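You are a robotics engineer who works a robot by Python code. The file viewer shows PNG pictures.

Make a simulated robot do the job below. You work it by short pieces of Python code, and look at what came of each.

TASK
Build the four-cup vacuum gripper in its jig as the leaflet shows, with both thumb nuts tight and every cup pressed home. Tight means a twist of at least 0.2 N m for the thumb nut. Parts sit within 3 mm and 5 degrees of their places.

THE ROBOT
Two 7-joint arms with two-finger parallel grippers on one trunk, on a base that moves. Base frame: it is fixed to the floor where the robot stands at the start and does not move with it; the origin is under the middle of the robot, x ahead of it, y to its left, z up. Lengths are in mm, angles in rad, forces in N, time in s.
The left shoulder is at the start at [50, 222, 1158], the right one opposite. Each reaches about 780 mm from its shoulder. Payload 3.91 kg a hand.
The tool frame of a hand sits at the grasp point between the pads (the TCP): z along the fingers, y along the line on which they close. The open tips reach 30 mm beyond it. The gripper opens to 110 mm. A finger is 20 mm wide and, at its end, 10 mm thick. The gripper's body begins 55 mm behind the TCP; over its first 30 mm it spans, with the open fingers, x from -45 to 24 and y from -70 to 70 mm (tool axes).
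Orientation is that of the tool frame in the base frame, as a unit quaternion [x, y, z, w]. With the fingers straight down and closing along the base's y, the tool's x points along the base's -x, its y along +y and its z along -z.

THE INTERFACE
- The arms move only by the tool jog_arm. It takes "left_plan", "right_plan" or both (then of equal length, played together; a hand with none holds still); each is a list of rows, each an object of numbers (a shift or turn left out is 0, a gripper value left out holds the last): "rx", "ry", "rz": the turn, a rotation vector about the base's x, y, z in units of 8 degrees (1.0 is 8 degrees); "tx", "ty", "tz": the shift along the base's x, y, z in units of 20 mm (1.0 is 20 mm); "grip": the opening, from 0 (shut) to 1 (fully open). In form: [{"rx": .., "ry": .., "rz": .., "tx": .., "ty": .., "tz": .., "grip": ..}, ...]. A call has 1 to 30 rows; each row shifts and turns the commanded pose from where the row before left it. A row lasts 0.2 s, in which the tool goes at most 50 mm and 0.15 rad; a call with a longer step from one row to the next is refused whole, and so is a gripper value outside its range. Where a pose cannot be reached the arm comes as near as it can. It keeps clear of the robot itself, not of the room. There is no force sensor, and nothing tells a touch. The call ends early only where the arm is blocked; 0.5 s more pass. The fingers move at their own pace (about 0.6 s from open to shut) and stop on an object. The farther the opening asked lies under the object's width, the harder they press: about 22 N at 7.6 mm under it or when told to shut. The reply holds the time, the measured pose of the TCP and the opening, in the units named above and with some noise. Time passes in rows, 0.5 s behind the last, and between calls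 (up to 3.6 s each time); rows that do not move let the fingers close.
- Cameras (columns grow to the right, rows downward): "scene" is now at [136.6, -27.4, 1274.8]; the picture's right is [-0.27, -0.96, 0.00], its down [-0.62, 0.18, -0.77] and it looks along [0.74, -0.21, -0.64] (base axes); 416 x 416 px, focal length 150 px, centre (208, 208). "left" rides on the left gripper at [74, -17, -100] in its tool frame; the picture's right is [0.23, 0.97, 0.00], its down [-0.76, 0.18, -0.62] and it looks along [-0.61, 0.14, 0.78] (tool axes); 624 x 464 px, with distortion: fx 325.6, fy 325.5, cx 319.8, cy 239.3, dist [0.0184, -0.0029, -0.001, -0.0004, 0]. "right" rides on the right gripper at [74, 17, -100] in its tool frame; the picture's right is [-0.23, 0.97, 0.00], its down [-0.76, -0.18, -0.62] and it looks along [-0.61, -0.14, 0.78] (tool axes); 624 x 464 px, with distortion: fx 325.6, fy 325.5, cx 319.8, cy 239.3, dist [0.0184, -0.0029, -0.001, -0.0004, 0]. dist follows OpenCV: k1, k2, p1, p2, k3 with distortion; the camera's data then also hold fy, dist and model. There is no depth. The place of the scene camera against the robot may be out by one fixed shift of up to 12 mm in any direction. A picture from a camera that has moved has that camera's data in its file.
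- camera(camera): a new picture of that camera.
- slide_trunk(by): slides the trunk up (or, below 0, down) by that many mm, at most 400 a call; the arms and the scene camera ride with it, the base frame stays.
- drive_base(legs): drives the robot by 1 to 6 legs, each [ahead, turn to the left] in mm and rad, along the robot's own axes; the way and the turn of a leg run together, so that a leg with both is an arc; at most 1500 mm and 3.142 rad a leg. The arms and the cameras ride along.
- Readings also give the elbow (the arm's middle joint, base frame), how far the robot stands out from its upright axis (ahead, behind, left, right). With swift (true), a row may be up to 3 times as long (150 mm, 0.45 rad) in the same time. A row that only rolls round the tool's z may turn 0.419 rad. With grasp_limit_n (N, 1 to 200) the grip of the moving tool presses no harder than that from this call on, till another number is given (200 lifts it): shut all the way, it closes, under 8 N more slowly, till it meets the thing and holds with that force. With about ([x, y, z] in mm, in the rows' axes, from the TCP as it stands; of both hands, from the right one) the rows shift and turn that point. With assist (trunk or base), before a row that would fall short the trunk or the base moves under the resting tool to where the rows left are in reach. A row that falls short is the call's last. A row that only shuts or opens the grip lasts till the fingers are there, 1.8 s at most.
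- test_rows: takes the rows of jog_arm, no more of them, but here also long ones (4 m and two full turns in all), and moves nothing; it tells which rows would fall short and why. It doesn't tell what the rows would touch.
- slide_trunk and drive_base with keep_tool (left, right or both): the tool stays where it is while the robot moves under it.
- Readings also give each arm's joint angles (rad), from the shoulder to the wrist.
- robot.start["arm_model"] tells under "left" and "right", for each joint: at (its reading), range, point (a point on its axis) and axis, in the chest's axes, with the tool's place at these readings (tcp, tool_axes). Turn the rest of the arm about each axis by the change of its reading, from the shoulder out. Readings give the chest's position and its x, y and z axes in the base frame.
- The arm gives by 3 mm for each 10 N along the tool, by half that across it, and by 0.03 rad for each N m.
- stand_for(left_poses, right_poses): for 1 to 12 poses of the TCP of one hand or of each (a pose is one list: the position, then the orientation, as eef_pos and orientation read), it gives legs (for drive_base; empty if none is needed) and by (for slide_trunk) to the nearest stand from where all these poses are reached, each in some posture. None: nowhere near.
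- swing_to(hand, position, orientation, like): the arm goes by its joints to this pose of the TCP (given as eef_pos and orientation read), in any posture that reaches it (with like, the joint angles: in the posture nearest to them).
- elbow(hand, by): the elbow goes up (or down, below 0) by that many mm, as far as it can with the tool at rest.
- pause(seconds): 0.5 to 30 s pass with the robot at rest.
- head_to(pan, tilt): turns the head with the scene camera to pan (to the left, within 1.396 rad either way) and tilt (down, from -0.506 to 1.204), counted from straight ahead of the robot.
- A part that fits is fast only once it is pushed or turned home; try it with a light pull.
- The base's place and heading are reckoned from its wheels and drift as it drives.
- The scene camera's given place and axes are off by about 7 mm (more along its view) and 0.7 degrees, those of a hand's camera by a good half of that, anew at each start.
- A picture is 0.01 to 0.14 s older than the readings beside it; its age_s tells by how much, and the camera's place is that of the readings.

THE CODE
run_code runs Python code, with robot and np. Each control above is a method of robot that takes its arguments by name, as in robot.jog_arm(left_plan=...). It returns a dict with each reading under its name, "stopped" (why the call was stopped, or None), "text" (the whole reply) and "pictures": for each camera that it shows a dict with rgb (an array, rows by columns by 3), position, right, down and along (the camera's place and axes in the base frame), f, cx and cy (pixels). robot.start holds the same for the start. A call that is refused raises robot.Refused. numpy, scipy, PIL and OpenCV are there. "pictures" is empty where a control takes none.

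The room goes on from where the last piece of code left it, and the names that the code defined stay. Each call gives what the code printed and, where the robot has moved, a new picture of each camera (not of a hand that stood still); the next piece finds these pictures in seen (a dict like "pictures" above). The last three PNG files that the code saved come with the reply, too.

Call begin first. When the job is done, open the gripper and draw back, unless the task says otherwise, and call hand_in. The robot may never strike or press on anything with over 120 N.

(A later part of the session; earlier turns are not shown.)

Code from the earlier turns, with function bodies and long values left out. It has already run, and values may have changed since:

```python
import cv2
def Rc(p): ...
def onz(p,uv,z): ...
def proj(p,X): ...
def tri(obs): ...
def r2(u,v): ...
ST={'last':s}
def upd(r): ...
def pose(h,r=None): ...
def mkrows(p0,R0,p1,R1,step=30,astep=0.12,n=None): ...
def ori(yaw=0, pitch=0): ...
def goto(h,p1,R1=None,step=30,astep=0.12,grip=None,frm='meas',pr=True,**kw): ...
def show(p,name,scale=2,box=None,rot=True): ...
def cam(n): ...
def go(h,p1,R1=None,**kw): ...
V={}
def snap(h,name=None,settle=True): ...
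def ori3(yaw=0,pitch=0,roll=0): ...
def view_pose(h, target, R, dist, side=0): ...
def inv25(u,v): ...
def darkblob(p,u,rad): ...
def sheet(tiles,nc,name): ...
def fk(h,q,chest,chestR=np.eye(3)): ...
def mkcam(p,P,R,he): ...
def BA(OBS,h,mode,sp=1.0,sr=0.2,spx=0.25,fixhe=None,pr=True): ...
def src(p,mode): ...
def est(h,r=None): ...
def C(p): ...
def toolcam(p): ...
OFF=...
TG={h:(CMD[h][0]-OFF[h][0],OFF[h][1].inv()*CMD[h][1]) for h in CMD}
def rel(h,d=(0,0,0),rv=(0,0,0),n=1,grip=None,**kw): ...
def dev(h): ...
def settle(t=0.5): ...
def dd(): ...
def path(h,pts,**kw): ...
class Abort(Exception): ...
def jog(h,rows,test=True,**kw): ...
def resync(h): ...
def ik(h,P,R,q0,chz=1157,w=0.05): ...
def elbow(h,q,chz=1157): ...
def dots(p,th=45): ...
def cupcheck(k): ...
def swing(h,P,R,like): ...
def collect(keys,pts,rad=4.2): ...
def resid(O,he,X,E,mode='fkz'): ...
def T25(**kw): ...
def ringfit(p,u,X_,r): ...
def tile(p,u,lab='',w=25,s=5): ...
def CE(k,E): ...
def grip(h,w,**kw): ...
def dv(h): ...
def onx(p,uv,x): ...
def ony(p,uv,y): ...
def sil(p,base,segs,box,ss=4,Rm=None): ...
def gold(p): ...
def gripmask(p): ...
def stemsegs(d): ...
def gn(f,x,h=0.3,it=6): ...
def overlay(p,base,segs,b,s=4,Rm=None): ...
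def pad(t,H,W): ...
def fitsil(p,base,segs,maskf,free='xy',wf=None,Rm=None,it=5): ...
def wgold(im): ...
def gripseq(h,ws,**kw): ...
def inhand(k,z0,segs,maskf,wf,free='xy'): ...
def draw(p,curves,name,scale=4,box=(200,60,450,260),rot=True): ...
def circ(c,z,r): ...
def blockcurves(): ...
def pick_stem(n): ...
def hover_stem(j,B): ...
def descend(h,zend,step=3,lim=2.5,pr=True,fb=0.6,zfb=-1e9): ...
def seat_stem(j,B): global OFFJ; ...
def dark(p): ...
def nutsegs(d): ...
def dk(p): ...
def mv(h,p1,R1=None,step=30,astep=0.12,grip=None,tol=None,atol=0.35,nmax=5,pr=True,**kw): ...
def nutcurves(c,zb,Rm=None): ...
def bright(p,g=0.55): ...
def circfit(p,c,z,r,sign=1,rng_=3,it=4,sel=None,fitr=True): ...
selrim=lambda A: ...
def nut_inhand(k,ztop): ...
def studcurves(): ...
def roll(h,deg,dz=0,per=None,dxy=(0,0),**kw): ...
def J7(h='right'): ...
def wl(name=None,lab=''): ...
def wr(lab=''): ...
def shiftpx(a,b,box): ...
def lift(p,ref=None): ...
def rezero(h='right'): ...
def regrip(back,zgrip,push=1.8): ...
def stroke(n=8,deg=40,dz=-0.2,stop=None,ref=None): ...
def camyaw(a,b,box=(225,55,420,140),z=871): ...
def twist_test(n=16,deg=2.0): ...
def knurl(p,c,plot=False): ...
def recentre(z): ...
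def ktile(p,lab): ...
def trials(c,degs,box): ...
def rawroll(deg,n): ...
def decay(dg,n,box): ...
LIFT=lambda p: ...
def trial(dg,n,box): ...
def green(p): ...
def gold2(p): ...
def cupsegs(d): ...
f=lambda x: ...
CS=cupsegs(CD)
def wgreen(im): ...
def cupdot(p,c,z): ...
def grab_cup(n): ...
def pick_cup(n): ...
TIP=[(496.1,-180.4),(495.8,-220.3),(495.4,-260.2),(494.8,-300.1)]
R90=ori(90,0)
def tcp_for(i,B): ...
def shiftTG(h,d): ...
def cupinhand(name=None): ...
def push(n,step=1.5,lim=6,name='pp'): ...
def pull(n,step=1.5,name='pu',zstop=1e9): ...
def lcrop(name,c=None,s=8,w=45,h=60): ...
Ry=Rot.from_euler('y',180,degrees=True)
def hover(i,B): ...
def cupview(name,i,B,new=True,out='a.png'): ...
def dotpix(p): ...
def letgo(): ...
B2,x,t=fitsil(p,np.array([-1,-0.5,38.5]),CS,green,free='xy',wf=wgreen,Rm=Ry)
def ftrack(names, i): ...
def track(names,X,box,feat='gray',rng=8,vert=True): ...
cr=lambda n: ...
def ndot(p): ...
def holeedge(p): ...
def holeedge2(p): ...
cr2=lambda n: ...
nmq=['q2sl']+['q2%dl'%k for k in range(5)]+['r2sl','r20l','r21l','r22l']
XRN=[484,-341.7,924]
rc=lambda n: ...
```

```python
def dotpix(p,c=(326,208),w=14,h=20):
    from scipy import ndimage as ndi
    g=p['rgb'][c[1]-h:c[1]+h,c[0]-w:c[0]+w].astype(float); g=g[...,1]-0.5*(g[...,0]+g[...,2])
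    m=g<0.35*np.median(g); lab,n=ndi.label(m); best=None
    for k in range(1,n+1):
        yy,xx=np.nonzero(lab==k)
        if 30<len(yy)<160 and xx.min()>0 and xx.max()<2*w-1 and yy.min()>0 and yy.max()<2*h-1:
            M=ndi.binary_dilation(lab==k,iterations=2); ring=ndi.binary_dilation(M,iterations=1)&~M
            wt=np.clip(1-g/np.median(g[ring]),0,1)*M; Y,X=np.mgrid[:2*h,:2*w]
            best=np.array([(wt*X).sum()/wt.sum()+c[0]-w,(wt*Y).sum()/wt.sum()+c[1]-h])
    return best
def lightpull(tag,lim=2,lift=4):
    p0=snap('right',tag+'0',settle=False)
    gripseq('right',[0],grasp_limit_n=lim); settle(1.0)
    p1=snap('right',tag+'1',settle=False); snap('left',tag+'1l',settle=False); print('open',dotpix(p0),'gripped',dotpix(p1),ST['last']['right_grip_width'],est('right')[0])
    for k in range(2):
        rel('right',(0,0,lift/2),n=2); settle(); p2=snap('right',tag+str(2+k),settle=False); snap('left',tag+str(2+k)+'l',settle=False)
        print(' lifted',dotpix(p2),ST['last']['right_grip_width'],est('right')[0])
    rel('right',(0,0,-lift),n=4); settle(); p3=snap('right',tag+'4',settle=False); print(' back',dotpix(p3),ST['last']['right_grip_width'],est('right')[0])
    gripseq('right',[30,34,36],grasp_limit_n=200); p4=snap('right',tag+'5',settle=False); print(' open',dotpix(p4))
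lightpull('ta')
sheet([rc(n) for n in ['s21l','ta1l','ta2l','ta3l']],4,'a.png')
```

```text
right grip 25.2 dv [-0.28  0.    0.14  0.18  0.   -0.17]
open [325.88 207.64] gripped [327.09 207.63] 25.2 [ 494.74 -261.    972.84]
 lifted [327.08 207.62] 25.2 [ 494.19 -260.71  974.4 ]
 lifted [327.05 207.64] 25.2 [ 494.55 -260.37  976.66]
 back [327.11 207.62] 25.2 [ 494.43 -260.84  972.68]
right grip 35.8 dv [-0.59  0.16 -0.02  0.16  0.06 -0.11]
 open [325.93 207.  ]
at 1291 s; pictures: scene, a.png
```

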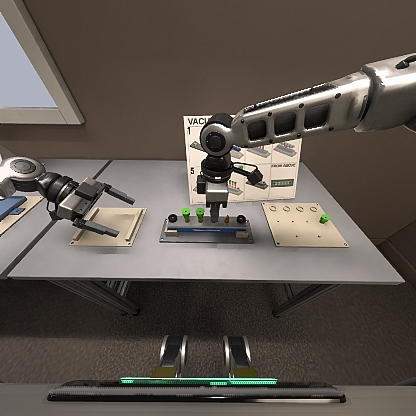

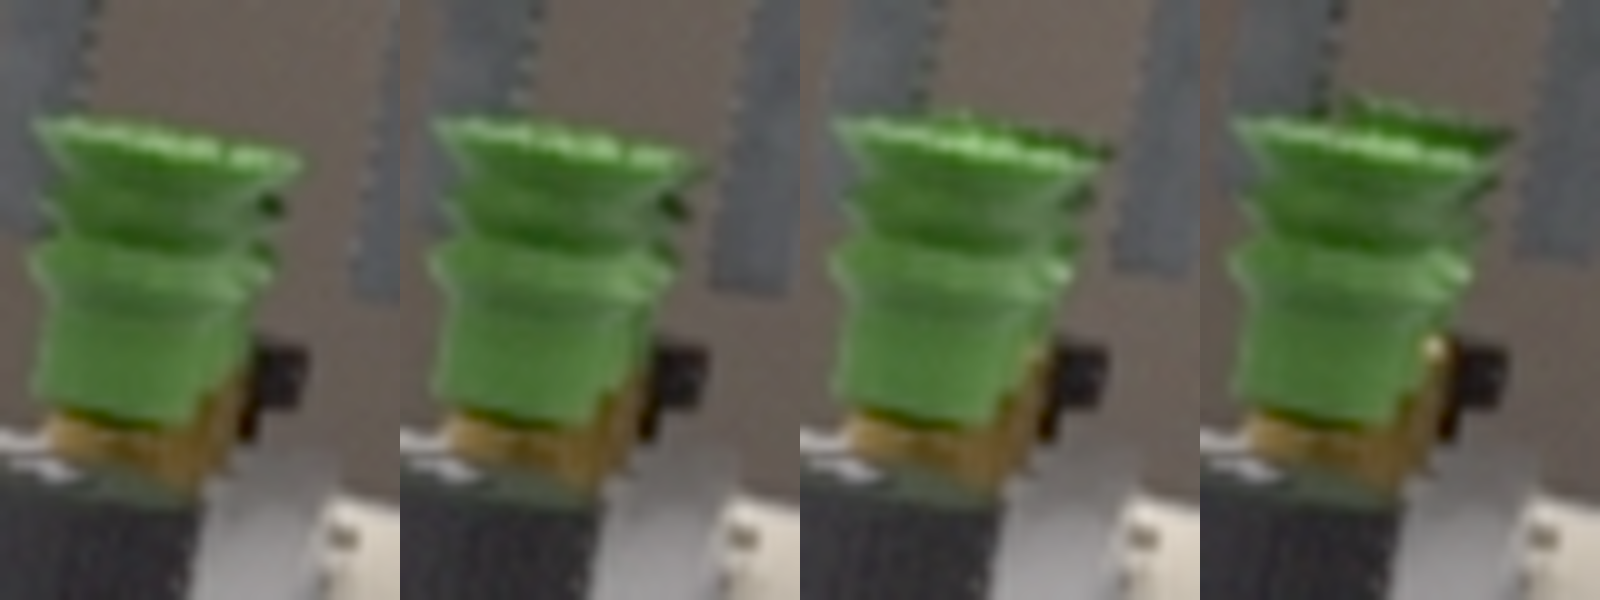

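```python
def over(i,z=973,dxy=(-0.5,-0.5),grip=38):
    mv('right',[*TG['right'][0][:2],1003],R90,step=10,grip=grip,pr=False)
    xy=np.array(TIP[i])+dxy
    mv('right',[*xy,1003],R90,pr=False)
    mv('right',[*xy,z],R90,step=8,tol=0.6,atol=0.35)
    p=snap('right','ov',settle=False); print('dot',dotpix(p))
over(1)
lightpull('tb')
sheet([rc(n) for n in ['s21l','tb1l','tb2l','tb3l']],4,'a.png')
```

```text
right est [ 495.85 -221.61  972.81] err [ 0.55 -0.81 -0.19] rot [-0.14 -0.04 -0.33] off [ -0.27   4.39 -14.05] it 4 grip 37.8 t 1300.4
dot [327.26 209.25]
right grip 25.4 dv [-0.22 -0.22  0.18 -0.06 -0.01 -0.19]
open [327.28 209.26] gripped [327.38 209.34] 25.4 [ 495.08 -221.02  973.18]
 lifted [327.32 208.06] 25.5 [ 494.7  -221.4   973.82]
 lifted [327.32 205.05] 25.4 [ 495.84 -221.06  976.75]
 back [327.12 206.98] 25.7 [ 495.21 -220.62  974.12]
right grip 38.7 dv [-0.6  -0.1  -0.34 -0.16  0.01 -0.31]
 open [325.   208.64]
at 1309 s; pictures: scene, right, a.png
```

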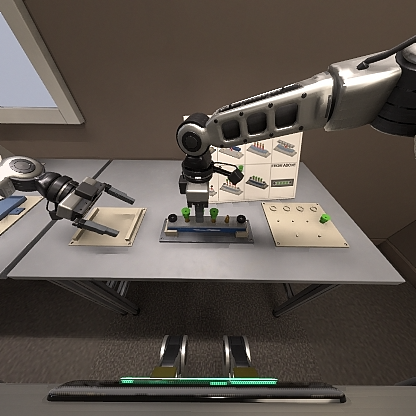

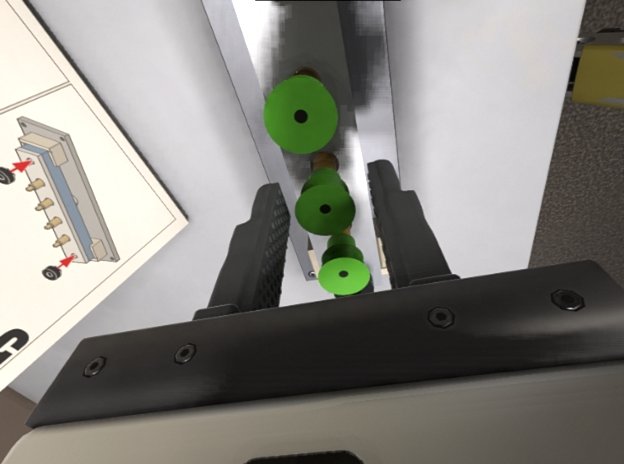

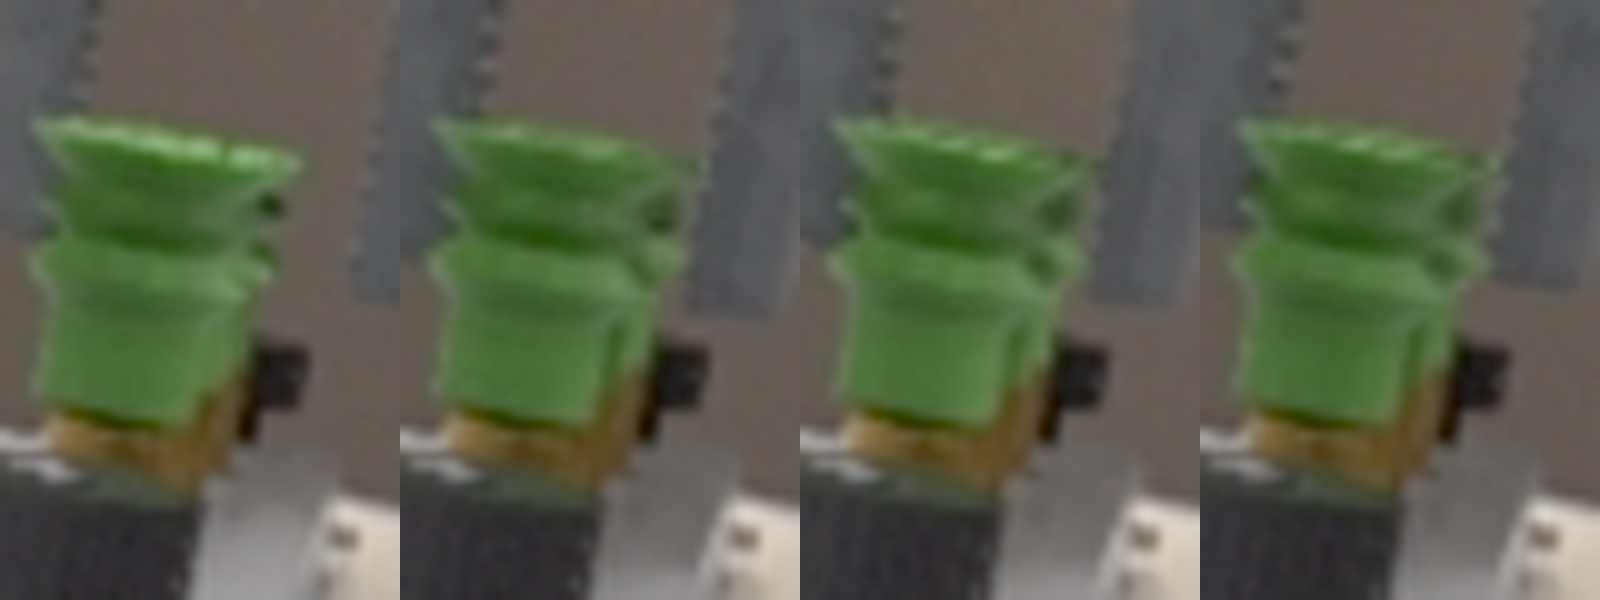

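```python
over(0,dxy=(-0.8,-0.6))
lightpull('tc')
sheet([rc(n) for n in ['s21l','tc1l','tc2l','tc3l']],4,'a.png')
```

```text
right est [ 495.56 -180.97  973.28] err [0.26 0.03 0.28] rot [-0.12 -0.07 -0.26] off [  0.2    4.89 -12.94] it 1 grip 37.5 t 1314.4
dot [327.51 207.7 ]
right grip 25.4 dv [ 0.26  0.03  0.28 -0.12 -0.07 -0.26]
open [327.5  207.69] gripped [327.25 208.  ] 25.4 [ 495.56 -180.97  973.28]
 lifted [327.27 207.22] 25.7 [ 495.31 -180.89  974.56]
 lifted [327.12 204.53] 25.6 [ 496.12 -180.94  976.32]
 back [327.29 205.6 ] 25.5 [ 496.1  -180.86  974.61]
right grip 38.7 dv [ 0.41  0.72  0.44 -0.08 -0.03 -0.21]
 open [328.36 207.13]
at 1323 s; pictures: scene, right, a.png
```

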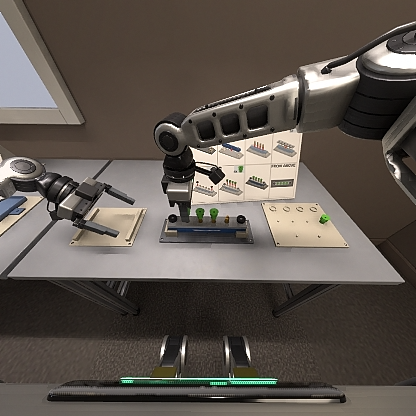

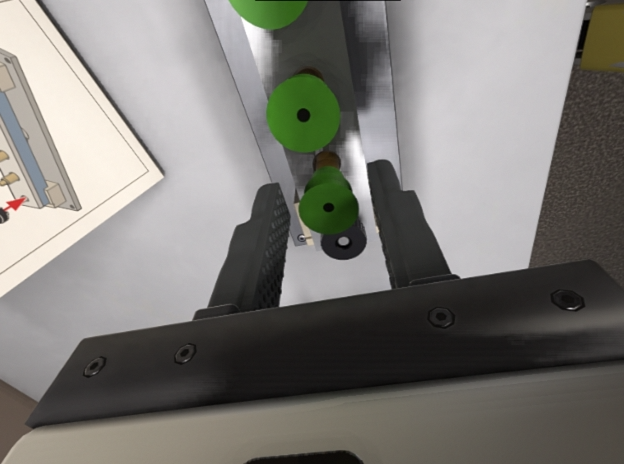

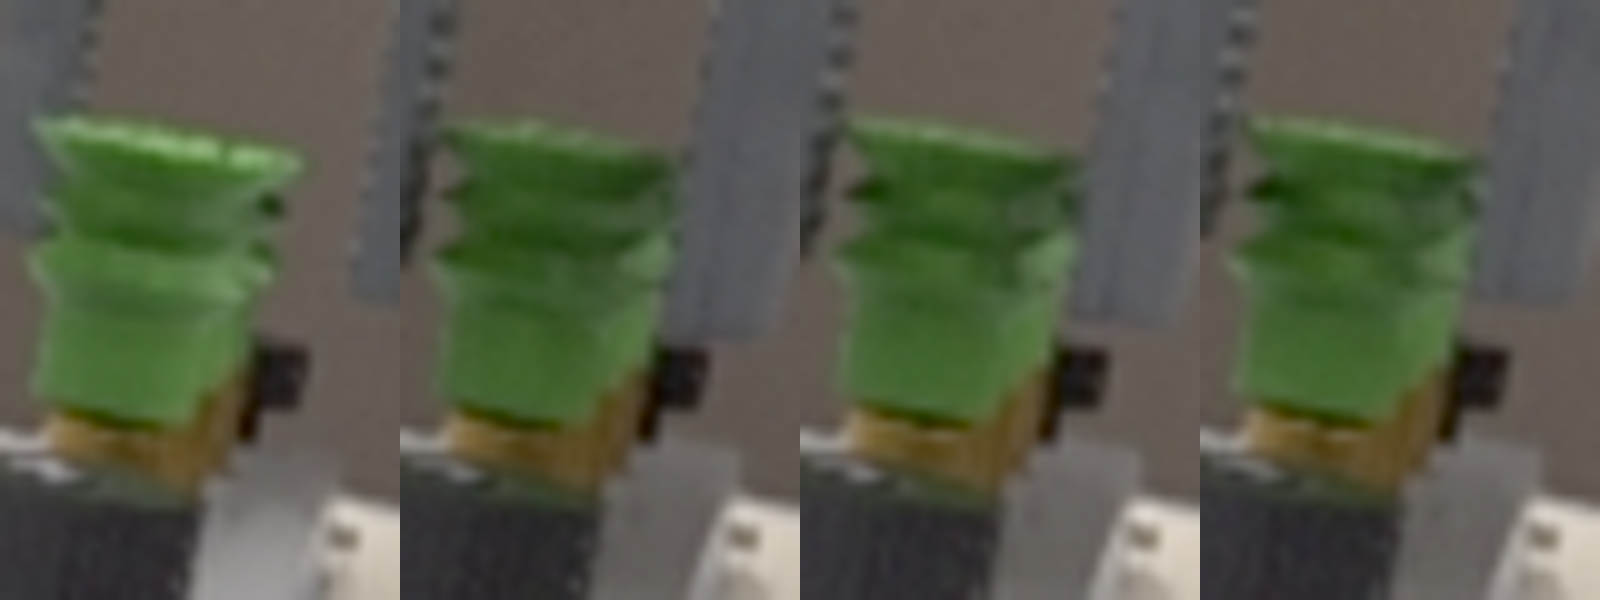

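```python
over(2,z=970,dxy=(-0.4,-0.3))
p=snap('right','re2a',settle=False); print(dotpix(p))
gripseq('right',[0],grasp_limit_n=2); settle(1.0)
for k in range(5):
    rel('right',(0,0,3),n=2); settle(); p=snap('right','re2b',settle=False); print(dotpix(p),dv('right'),est('right')[0])
gripseq('right',[0],grasp_limit_n=200)
mv('right',[*TG['right'][0][:2],1005],R90,step=8)
p=snap('right','re2c',settle=False); print(dotpix(p))
p=toolcam(p); 
for fr in ('xy','xyz','xyb'):
    B,x,t=fitsil(p,np.array([-1,-0.5,38.5]),CS,green,free=fr,wf=wgreen,Rm=Ry); print(fr,B,x)
sheet([cr('cup2d'),cr('re2c')],2,'a.png')
```

```text
right est [ 495.26 -261.04  970.09] err [ 0.26 -0.54  0.09] rot [-0.18 -0.05  0.21] off [  0.37   4.83 -11.82] it 1 grip 38.7 t 1328.7
dot [326.95 210.57]
[326.95 210.57]
right grip 25.3 dv [ 0.26 -0.54  0.09 -0.18 -0.05  0.21]
[327.11 210.62] [-0.07 -0.1   0.98 -0.07  0.02  0.22] [ 494.93 -260.6   973.98]
[327.19 210.65] [-0.04  0.32  0.27 -0.05 -0.06  0.22] [ 494.96 -260.18  976.27]
[327.13 210.65] [-0.4   1.66  2.   -0.11 -0.01  0.27] [ 494.6  -258.84  981.  ]
[327.07 210.63] [ 0.55  0.7   2.67 -0.13 -0.04  0.13] [ 495.55 -259.8   984.67]
[327.23 210.65] [ 0.36  0.63  2.29 -0.18 -0.04  0.2 ] [ 495.36 -259.87  987.29]
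right grip 24.4 dv [-0.35  1.21  2.66 -0.1  -0.03  0.35]
right est [ 494.14 -259.25 1007.44] err [-0.86  1.25  2.44] rot [-0.08 -0.03  0.21] off [  0.37   4.83 -11.82] it 0 grip 24.4 t 1340.9
[327.12 210.7 ]
xy [-1.42 -0.16 38.5 ] [-0.42  0.34]
xyz [ 2.92  1.24 31.16] [ 3.92  1.74 -7.34]
xyb [-0.8  -0.31 38.5 ] [0.2  0.19 3.92]
at 1341 s; pictures: scene, right, a.png
```

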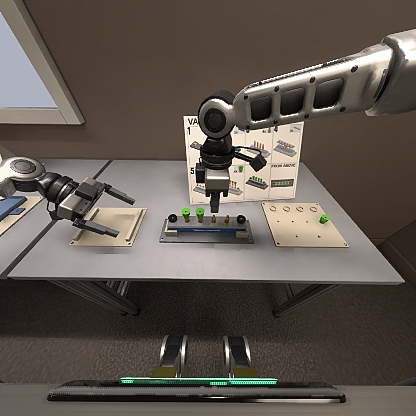

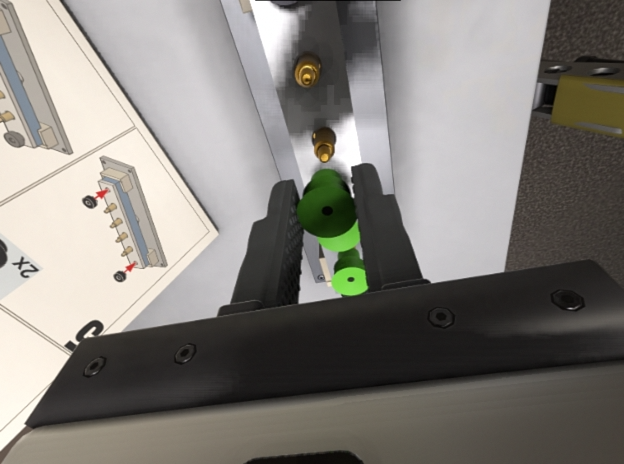

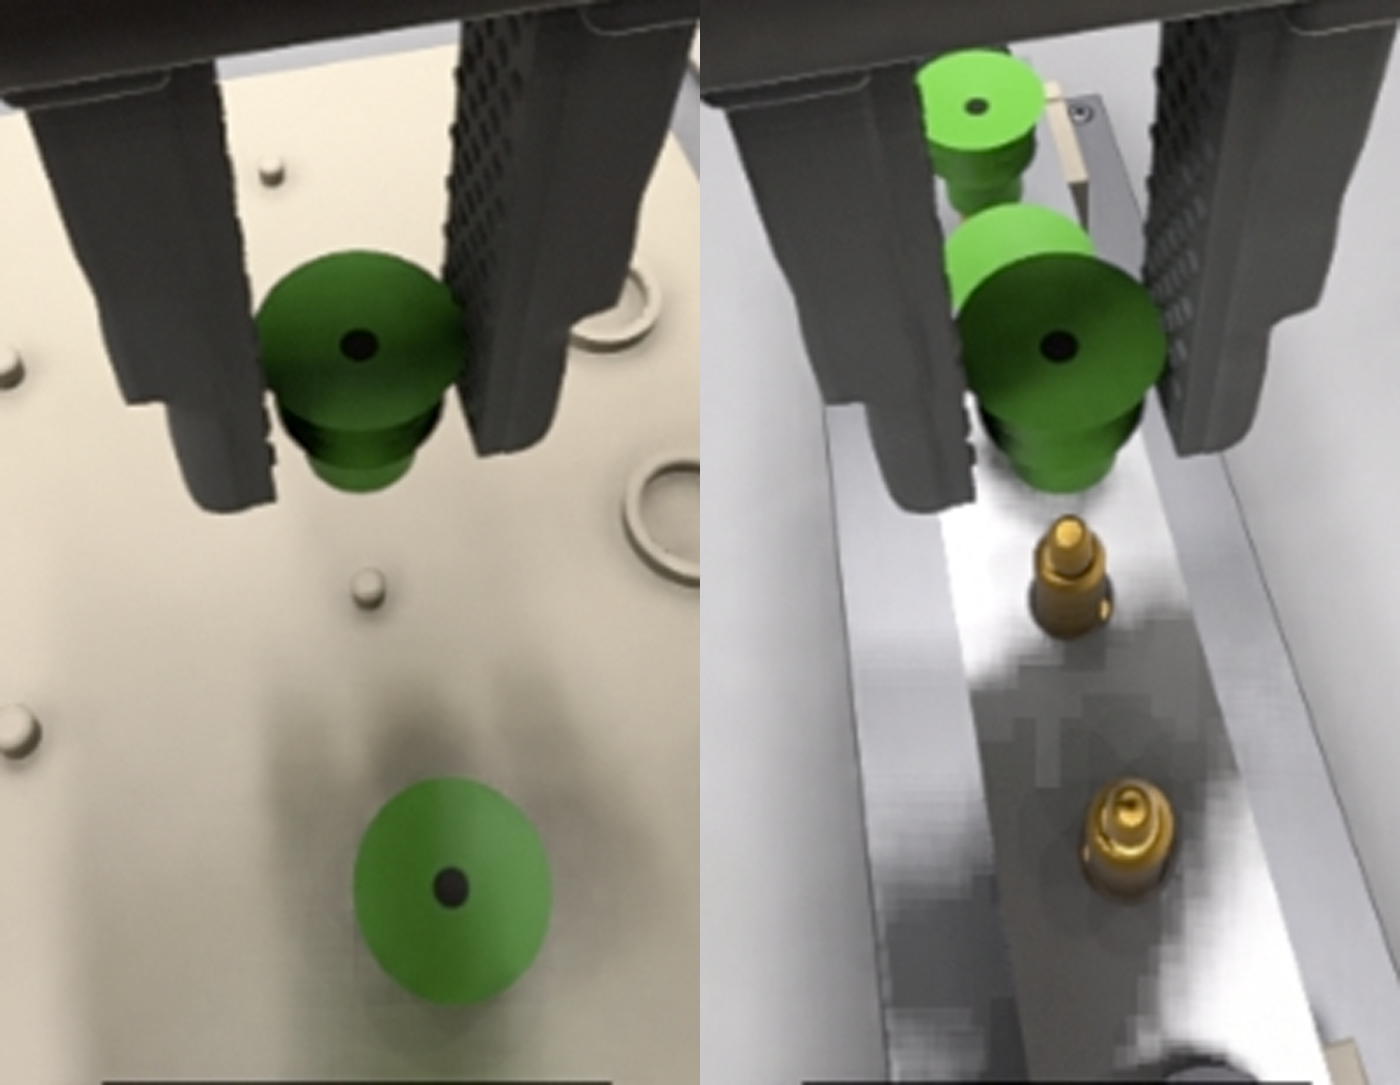

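```python
xy=tcp_for(2,B2)+[-0.3,-0.2]
mv('right',[*xy,992],R90,step=8,tol=0.5,atol=0.3)
ok=descend('right',983,step=3,lim=3.2)
ok=ok and descend('right',973,step=2,lim=3.0,fb=0.4,zfb=979)
cupview('c2m',2,B2)
```

```text
right est [ 495.41 -261.53  992.61] err [ 0.49 -0.33  0.61] rot [-0.04 -0.    0.17] off [  0.2    4.3  -13.45] it 2 grip 24.4 t 1344.2
z 989.0 [ 0.99 -0.28  0.89 -0.04 -0.11  0.16]
z 986.0 [-0.96  0.32  1.19 -0.1  -0.05  0.23]
z 983.0 [-0.08 -0.96  1.14 -0.12 -0.07  0.24]
z 981.0 [-0.42  0.35  1.24 -0.1  -0.01  0.29]
z 979.0 [-0.24 -0.39  0.68 -0.2   0.03  0.17]
z 977.0 [ 0.29 -0.15  1.32 -0.09 -0.1   0.18]
z 975.0 [-0.31 -0.01  0.52 -0.09  0.07  0.25]
z 973.0 [ 0.93  0.11  1.09 -0.12 -0.05  0.25]
cup base world [ 496.06 -260.37  935.59] tip (495.4, -260.2)
at 1352 s; pictures: scene, right, a.png
```

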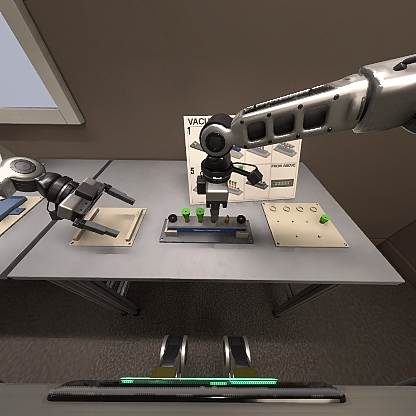

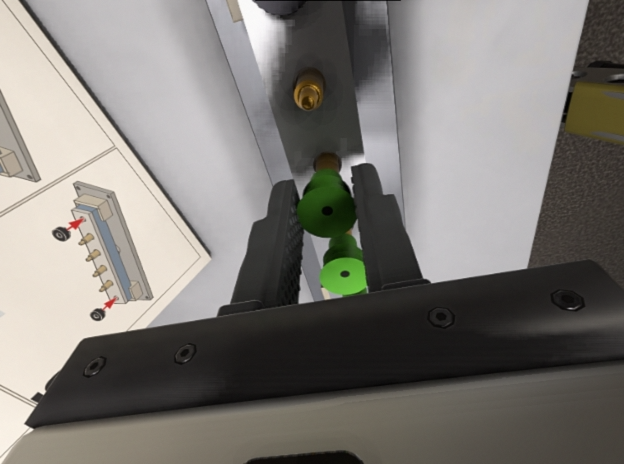

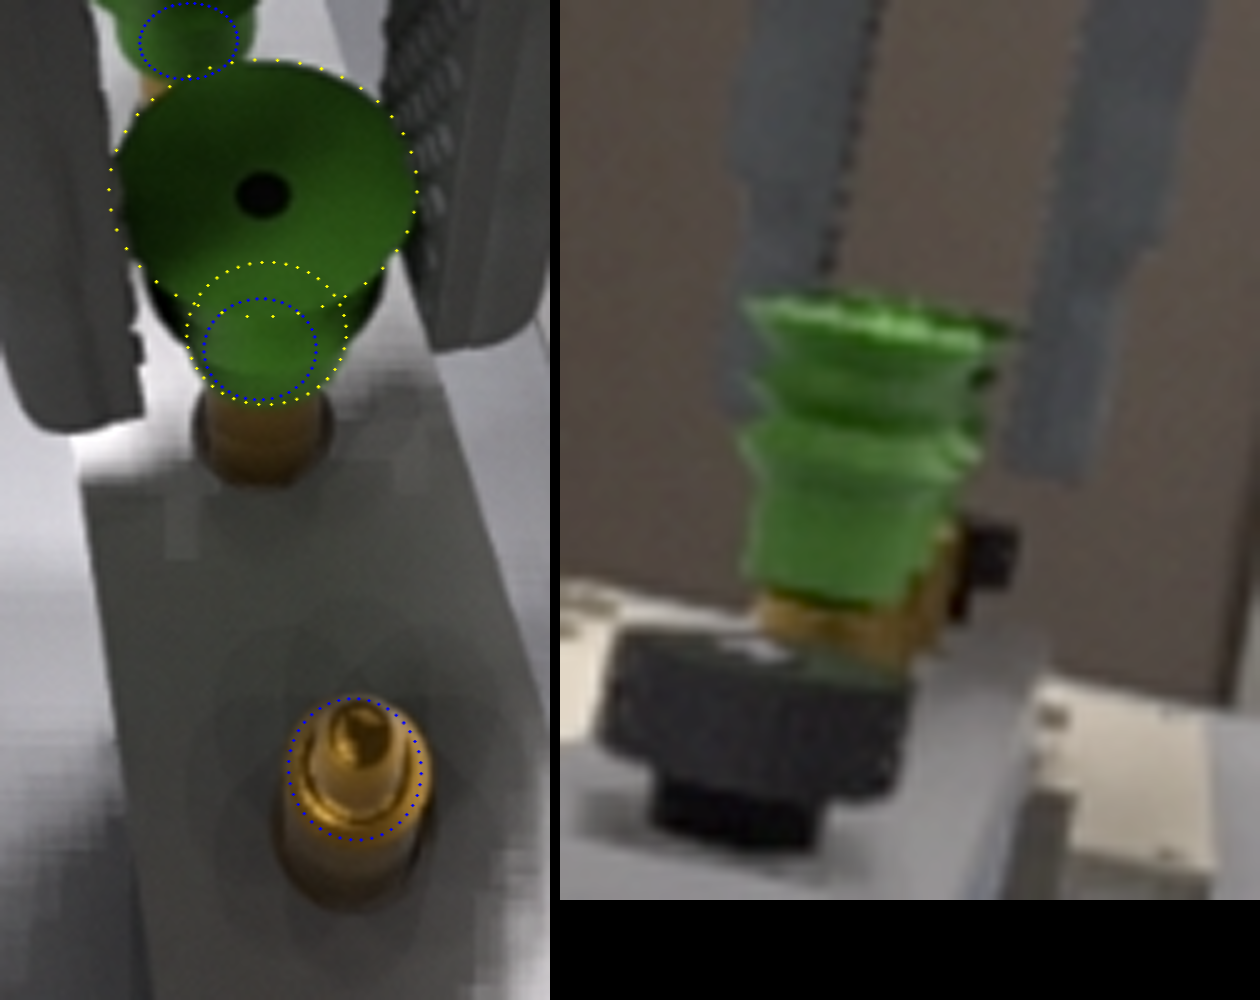

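```python
rel('right',(-0.5,0,0),n=1); OFF['right']=(OFF['right'][0]+[-0.5,0,0],OFF['right'][1]); TG['right']=(TG['right'][0]+[0.5,0,0],TG['right'][1])
rezero()
push(12,lim=7.5,name='p2s')
d=dv('right'); rel('right',(0,0,d[2]-1.5),n=3); settle(); print(dv('right'),est('right')[0])
gripseq('right',[26,30,35,38])
mv('right',[*(np.array(TIP[2])+[-0.4,-0.4]),973],R90,step=4,tol=0.6)
lightpull('td')
sheet([rc(n) for n in ['s21l','td1l','td2l','td3l']],4,'a.png')
```

```text
tg z 972.4 est z 972.5 [-0.11  0.04  0.09 -0.14 -0.02  0.19] dot [327.12 210.68] grip 24.4
tg z 970.9 est z 970.2 [ 0.07  0.11 -0.73 -0.05 -0.04  0.17] dot [327.11 210.62] grip 24.4
tg z 969.4 est z 970.1 [-0.08  0.23  0.71 -0.09 -0.03  0.25] dot [327.18 210.62] grip 24.4
tg z 967.9 est z 970.1 [ 0.2   0.33  2.17  0.05 -0.06  0.19] dot [327.16 210.61] grip 24.4
tg z 966.4 est z 969.9 [ 0.42  0.2   3.52 -0.06 -0.02  0.14] dot [327.19 210.65] grip 24.4
tg z 964.9 est z 970.5 [ 1.04  1.21  5.62  0.   -0.19  0.16] dot [327.16 210.58] grip 24.4
tg z 963.4 est z 969.6 [ 0.73  0.8   6.24  0.15 -0.38  0.14] dot [327.02 210.61] grip 24.4
tg z 961.9 est z 970.2 [ 1.05  1.29  8.3   0.23 -0.51  0.22] dot [327.26 210.88] grip 24.4
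[ 0.54  0.39  1.72  0.11 -0.35  0.14] [ 495.47 -260.81  970.41]
right grip 37.4 dv [-0.4   0.73 -2.11  0.12 -0.12  0.23]
right est [ 495.34 -261.06  972.13] err [ 0.34 -0.46 -0.87] rot [ 0.09 -0.07  0.14] off [ -0.19   4.95 -12.89] it 1 grip 37.4 t 1366.4
right grip 25.2 dv [ 0.34 -0.46 -0.87  0.09 -0.07  0.14]
open [327.17 207.78] gripped [327.14 207.78] 25.2 [ 495.34 -261.06  972.13]
 lifted [327.13 207.16] 25.3 [ 494.13 -260.64  972.79]
 lifted [327.15 204.78] 25.3 [ 495.53 -261.36  975.1 ]
 back [327.04 205.28] 25.3 [ 494.86 -260.7   974.11]
right grip 36.5 dv [-0.38  0.31 -0.66  0.17 -0.16  0.12]
 open [325.96 207.18]
at 1375 s; pictures: scene, right, a.png
```

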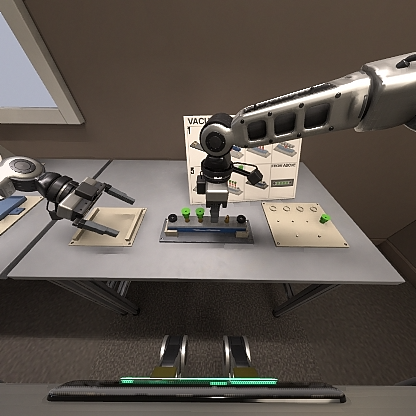

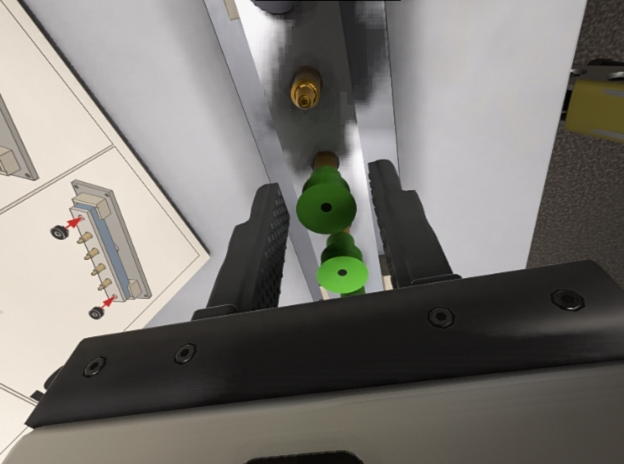

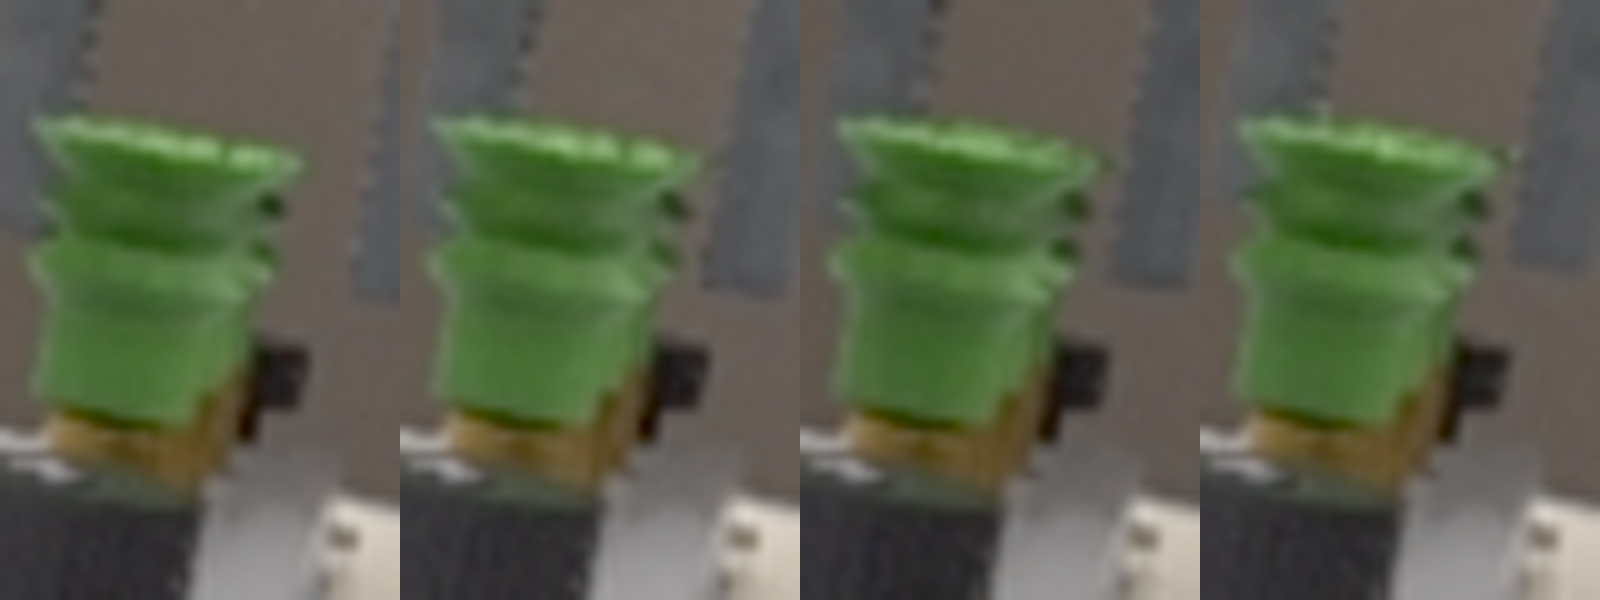

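```python
for i in range(2): rel('right',(0,0,8),n=2); settle(); print(dv('right'),est('right')[0])
mv('right',[*TG['right'][0][:2],1020],R90,step=10,grip=42)
B3,w3=pick_cup('cup3')
print([dotpix(V[k]) for k in ('cup0d','cup1d','cup2d','cup3d')])
p=toolcam(V['cup3d'])
for fr in ('xy','xyz','xyb'):
    B,x,t=fitsil(p,np.array([-1,-0.5,38.5]),CS,green,free=fr,wf=wgreen,Rm=Ry); print(fr,B,x)
```

```text
[-0.64 -0.07 -0.09  0.1  -0.12  0.17] [ 494.36 -260.67  980.91]
[-0.79 -0.24 -1.4   0.06 -0.1   0.2 ] [ 494.21 -260.84  987.6 ]
right est [ 494.01 -260.38 1020.83] err [-0.99  0.22  0.83] rot [ 0.19 -0.1   0.15] off [ -0.19   4.95 -12.89] it 0 grip 42.3 t 1379.1
right est [ 533.53 -635.02  944.59] err [ 0.22 -0.43 -0.41] rot [-0.11  0.03 -0.  ] off [  1.82   4.82 -13.12] it 2 grip 42.3 t 1386.8
seen [ 533.71 -635.59  892.4 ]
right est [ 534.15 -635.94  906.48] err [ 0.45 -0.34  0.48] rot [-0.02 -0.03 -0.12] off [  1.76   4.83 -12.44] it 4 grip 42.3 t 1392.3
cup-tcp [ -0.26   0.38 -14.08]
right grip 24.5 dv [ 0.1  -0.49  0.48 -0.06  0.07 -0.12]
[ 0.25 -0.01  1.24 -0.01  0.03 -0.02]
[-0.16 -0.31  1.31  0.03  0.08 -0.08]
[ 1.13 -0.37  0.59 -0.08  0.05 -0.01]
dot in hand [-0.48 -0.1  14.08] fit base [-1.3  -0.29 37.98] tilt -3.252444483281579 grip 24.5
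[array([326.33, 208.94]), array([326.62, 210.91]), array([326.76, 210.42]), array([326.93, 210.55])]
xy [-0.94 -0.5  38.5 ] [0.06 0.  ]
xyz [-2.79 -0.71 41.32] [-1.79 -0.21  2.82]
xyb [-1.55 -0.37 38.5 ] [-0.55  0.13 -2.83]
at 1400 s; pictures: scene, right, b.png
```

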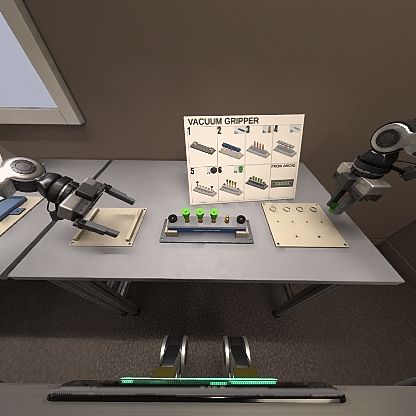

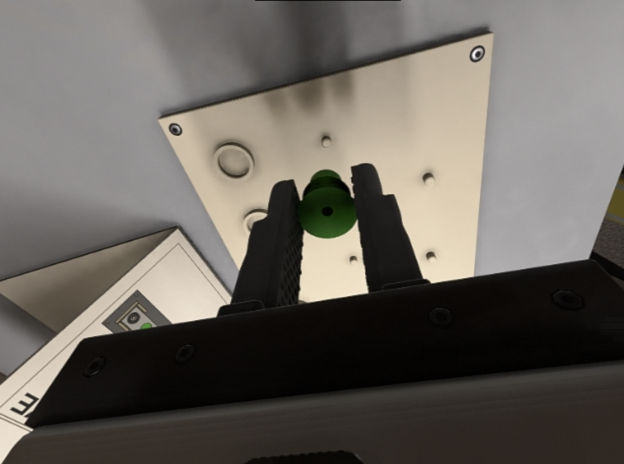

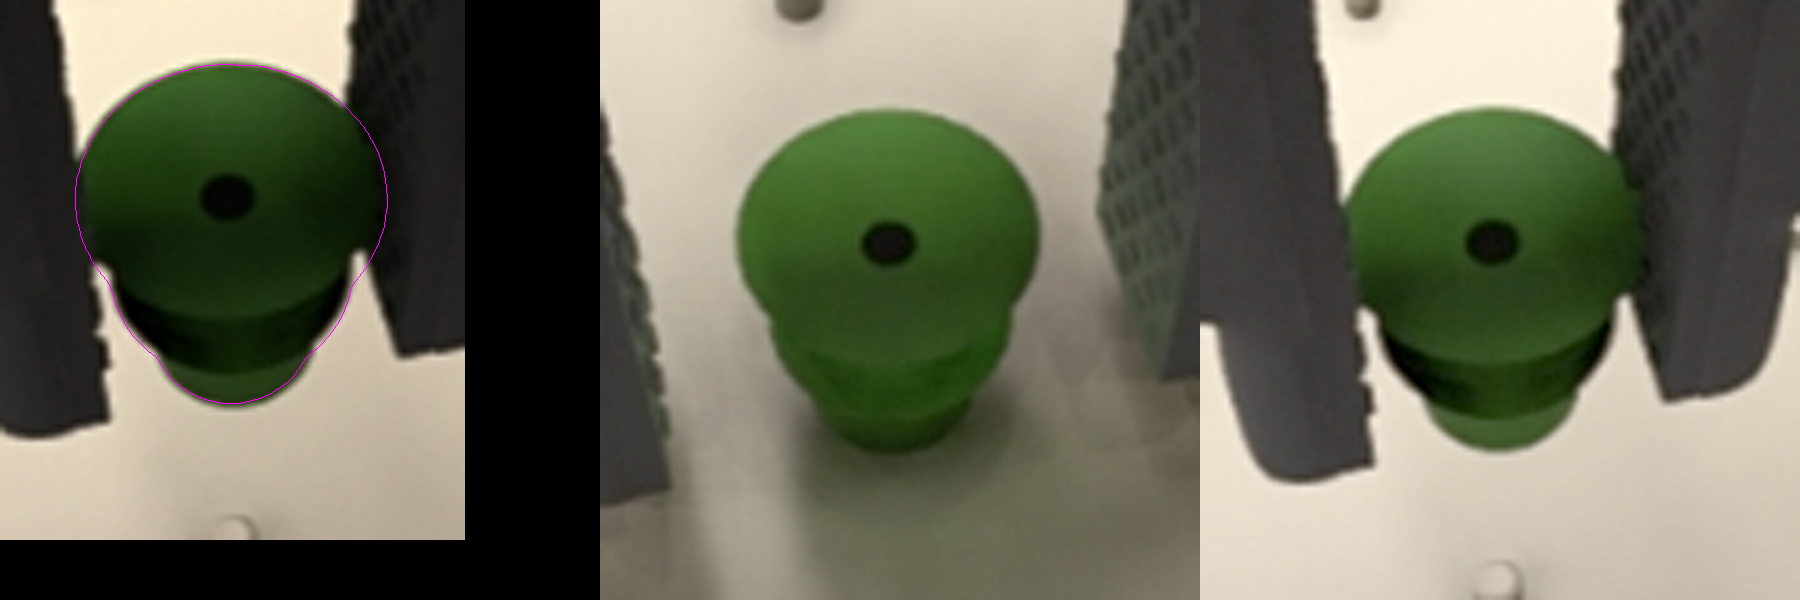

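```python
B3=np.array([-0.94,-0.5,38.5])
hover(3,B3)
cupview('c3h',3,B3)
```

```text
[ 494.3  -301.04]
right est [ 494.09 -300.31 1015.93] err [-0.21  0.73  0.93] rot [-0.02  0.04 -0.01] off [  1.76   4.83 -12.44] it 0 grip 24.5 t 1404.8
right est [ 494.53 -300.94  991.95] err [ 0.23  0.1  -0.05] rot [-0.02  0.09 -0.09] off [  0.53   4.7  -13.62] it 1 grip 24.5 t 1407.0
cup base world [ 494.97 -300.02  953.45] tip (494.8, -300.1)
at 1407 s; pictures: scene, right, a.png
```

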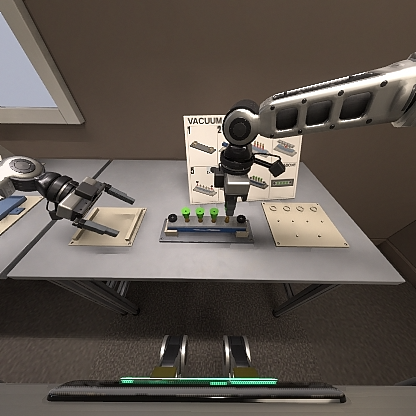

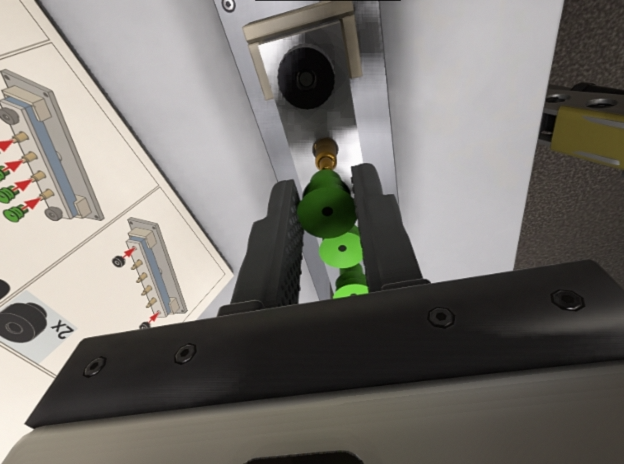

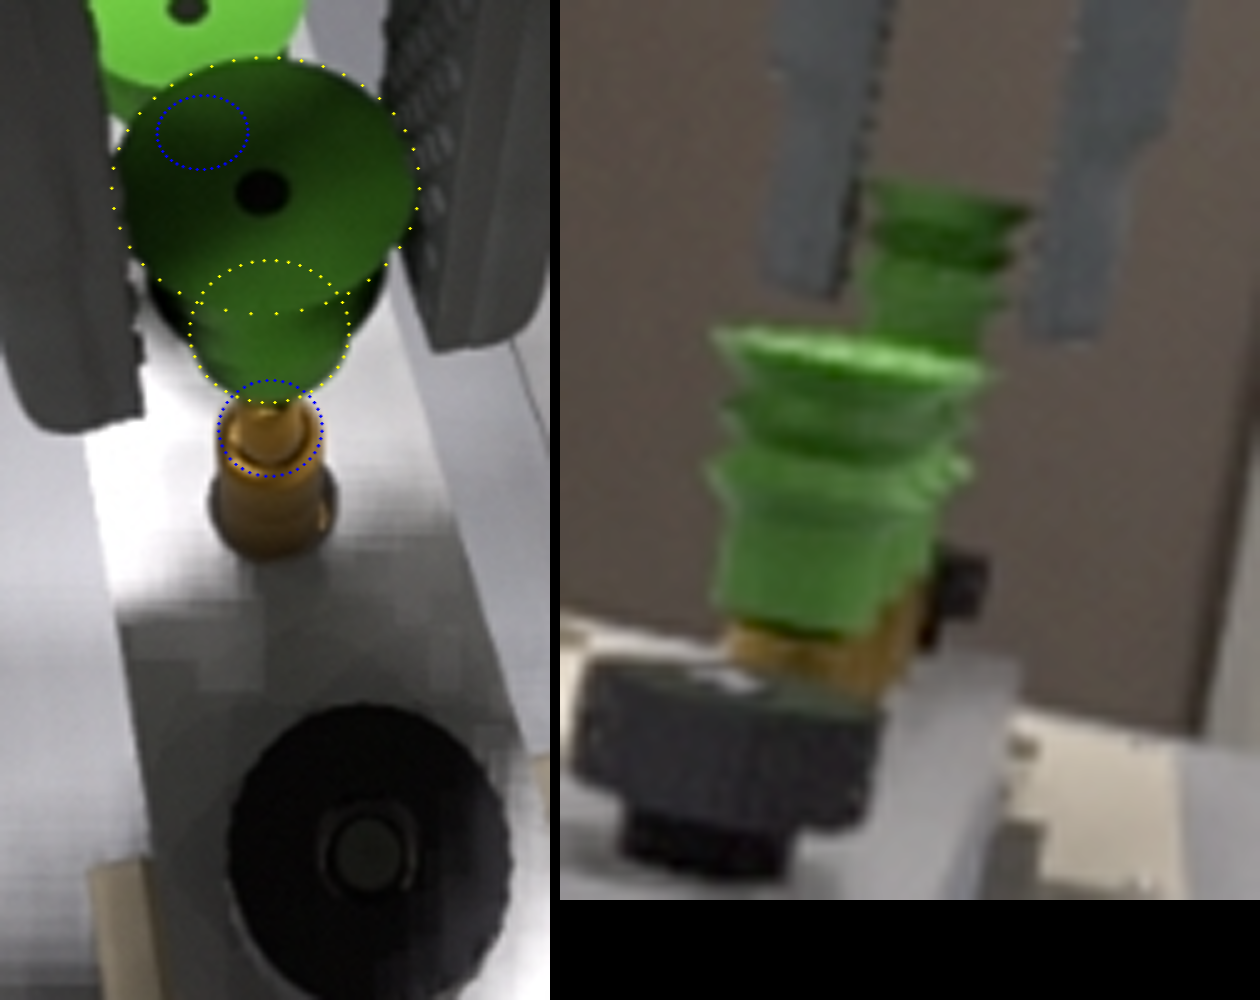

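```python
shiftTG('right',[-0.1,-0.2,0])
ok=descend('right',983,step=3,lim=3.2)
ok=ok and descend('right',973,step=2,lim=3.0,fb=0.4,zfb=979)
cupview('c3j',3,B3)
```

```text
z 989.0 [ 0.43 -0.41 -0.09 -0.06  0.05 -0.01]
z 986.0 [-0.5  -1.02 -0.4  -0.05  0.11 -0.08]
z 983.0 [-0.33  0.31 -0.6  -0.06  0.07 -0.07]
z 981.0 [-0.18  0.09 -0.52 -0.04  0.09 -0.14]
z 979.0 [-0.46  1.44 -0.54 -0.04  0.01 -0.05]
z 977.0 [ 0.88  0.67 -0.77 -0.14  0.04 -0.17]
z 975.0 [ 0.16  0.74 -1.29 -0.1   0.14 -0.03]
z 973.0 [ 0.43  0.77 -1.02 -0.06  0.08 -0.08]
cup base world [ 495.07 -299.57  933.48] tip (494.8, -300.1)
at 1415 s; pictures: scene, right, a.png
```

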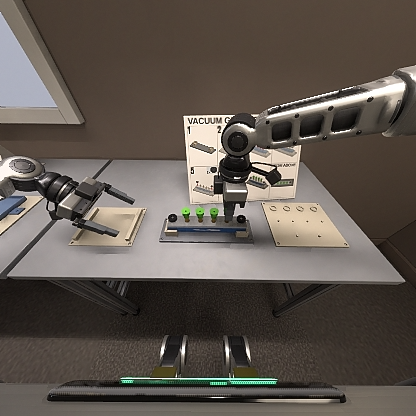

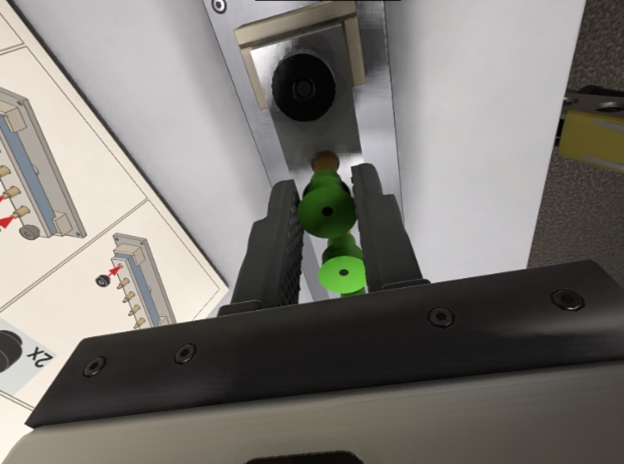

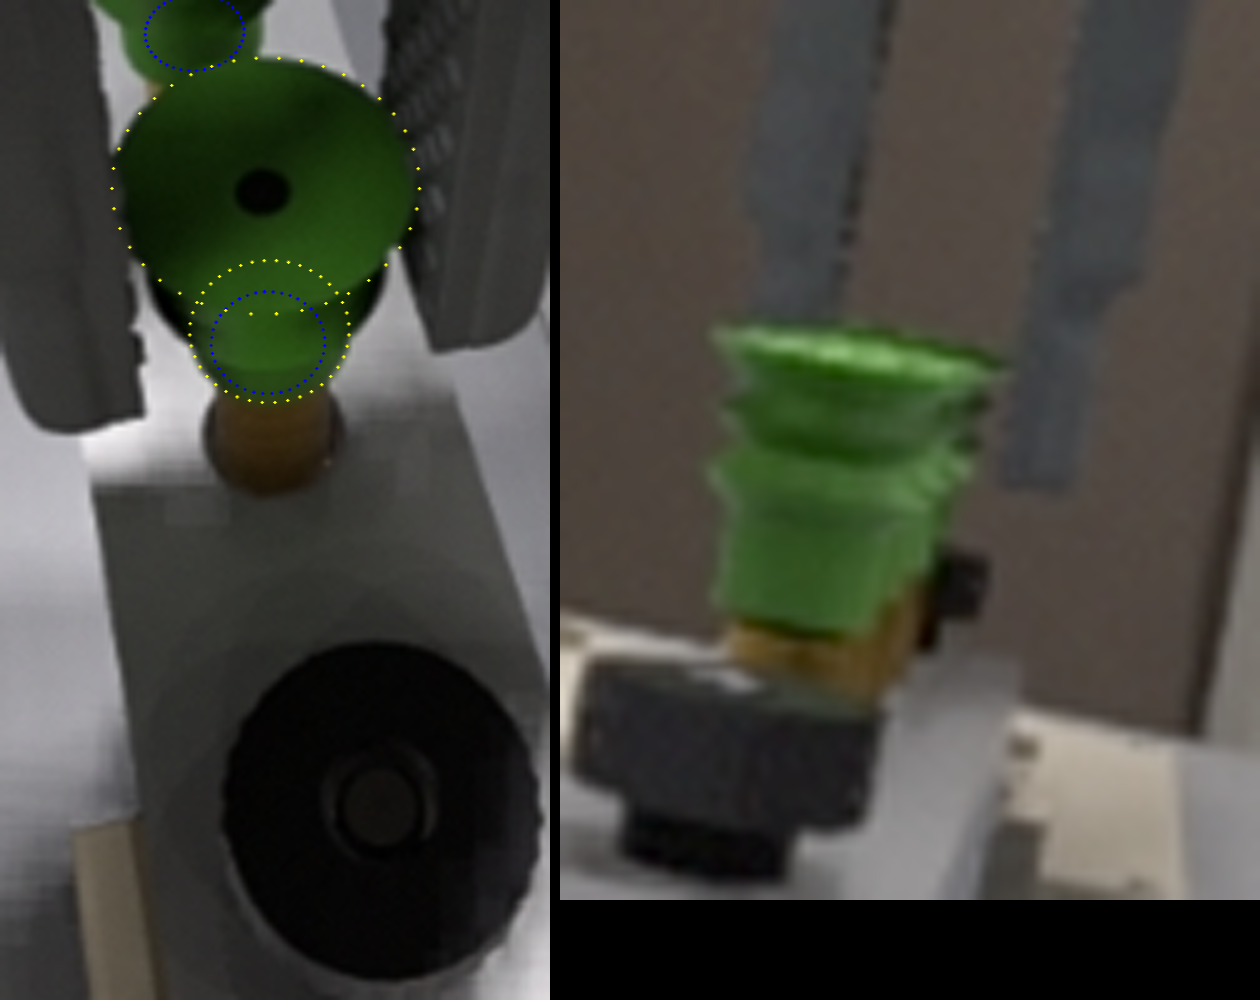

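```python
c_=np.array([-0.3,-0.6,0]); rel('right',c_,n=1); OFF['right']=(OFF['right'][0]+c_,OFF['right'][1]); TG['right']=(TG['right'][0]-c_,TG['right'][1])
rezero()
push(12,lim=7.5,name='p3')
d=dv('right'); rel('right',(0,0,d[2]-1.5),n=3); settle(); print(dv('right'),est('right')[0])
gripseq('right',[26,30,35,38])
mv('right',[*(np.array(TIP[3])+[-0.4,-0.4]),973],R90,step=4,tol=0.6)
lightpull('te')
sheet([rc(n) for n in ['s21l','te1l','te2l','te3l']],4,'a.png')
```

```text
tg z 970.5 est z 971.0 [ 0.34  1.06  0.47 -0.12  0.05 -0.09] dot [327.34 211.29] grip 24.5
tg z 969.0 est z 970.0 [-0.78  0.93  0.98 -0.06  0.07 -0.05] dot [327.18 211.38] grip 24.5
tg z 967.5 est z 970.1 [-0.11  0.84  2.63 -0.04  0.03 -0.16] dot [327.27 211.25] grip 24.5
tg z 966.0 est z 970.1 [-0.11  0.84  4.13 -0.04  0.03 -0.04] dot [327.31 211.25] grip 24.5
tg z 964.5 est z 970.2 [ 0.25  1.25  5.75  0.04 -0.02 -0.03] dot [327.21 211.26] grip 24.5
tg z 963.0 est z 969.6 [ 1.7   0.99  6.61  0.09  0.03 -0.17] dot [327.34 211.37] grip 24.5
tg z 961.5 est z 968.7 [ 0.83  1.57  7.2   0.11 -0.21 -0.05] dot [327.34 211.43] grip 24.5
tg z 960.0 est z 968.8 [ 1.58  1.29  8.81  0.23 -0.34 -0.06] dot [327.4  211.55] grip 24.5
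[ 0.67  1.39  2.85 -0.01 -0.19 -0.01] [ 494.87 -299.85  970.14]
right grip 37.4 dv [ 0.45  0.43  0.77  0.1  -0.3  -0.01]
right est [ 494.35 -299.96  973.89] err [-0.05  0.54  0.89] rot [ 0.07 -0.2  -0.04] off [  0.38   4.82 -12.6 ] it 0 grip 37.4 t 1427.4
right grip 25.3 dv [ 0.62  0.46  1.04  0.09 -0.24 -0.14]
open [325.7  204.17] gripped [326.5  204.41] 25.3 [ 495.02 -300.04  974.04]
 lifted [326.51 204.06] 25.0 [ 493.89 -299.86  974.45]
 lifted [326.56 201.1 ] 25.4 [ 494.94 -300.27  976.99]
 back [326.54 202.27] 25.3 [ 495.21 -299.63  975.52]
right grip 36.0 dv [ 0.02  1.86  1.54  0.13 -0.38 -0.04]
 open [325.06 203.49]
at 1436 s; pictures: scene, right, a.png
```

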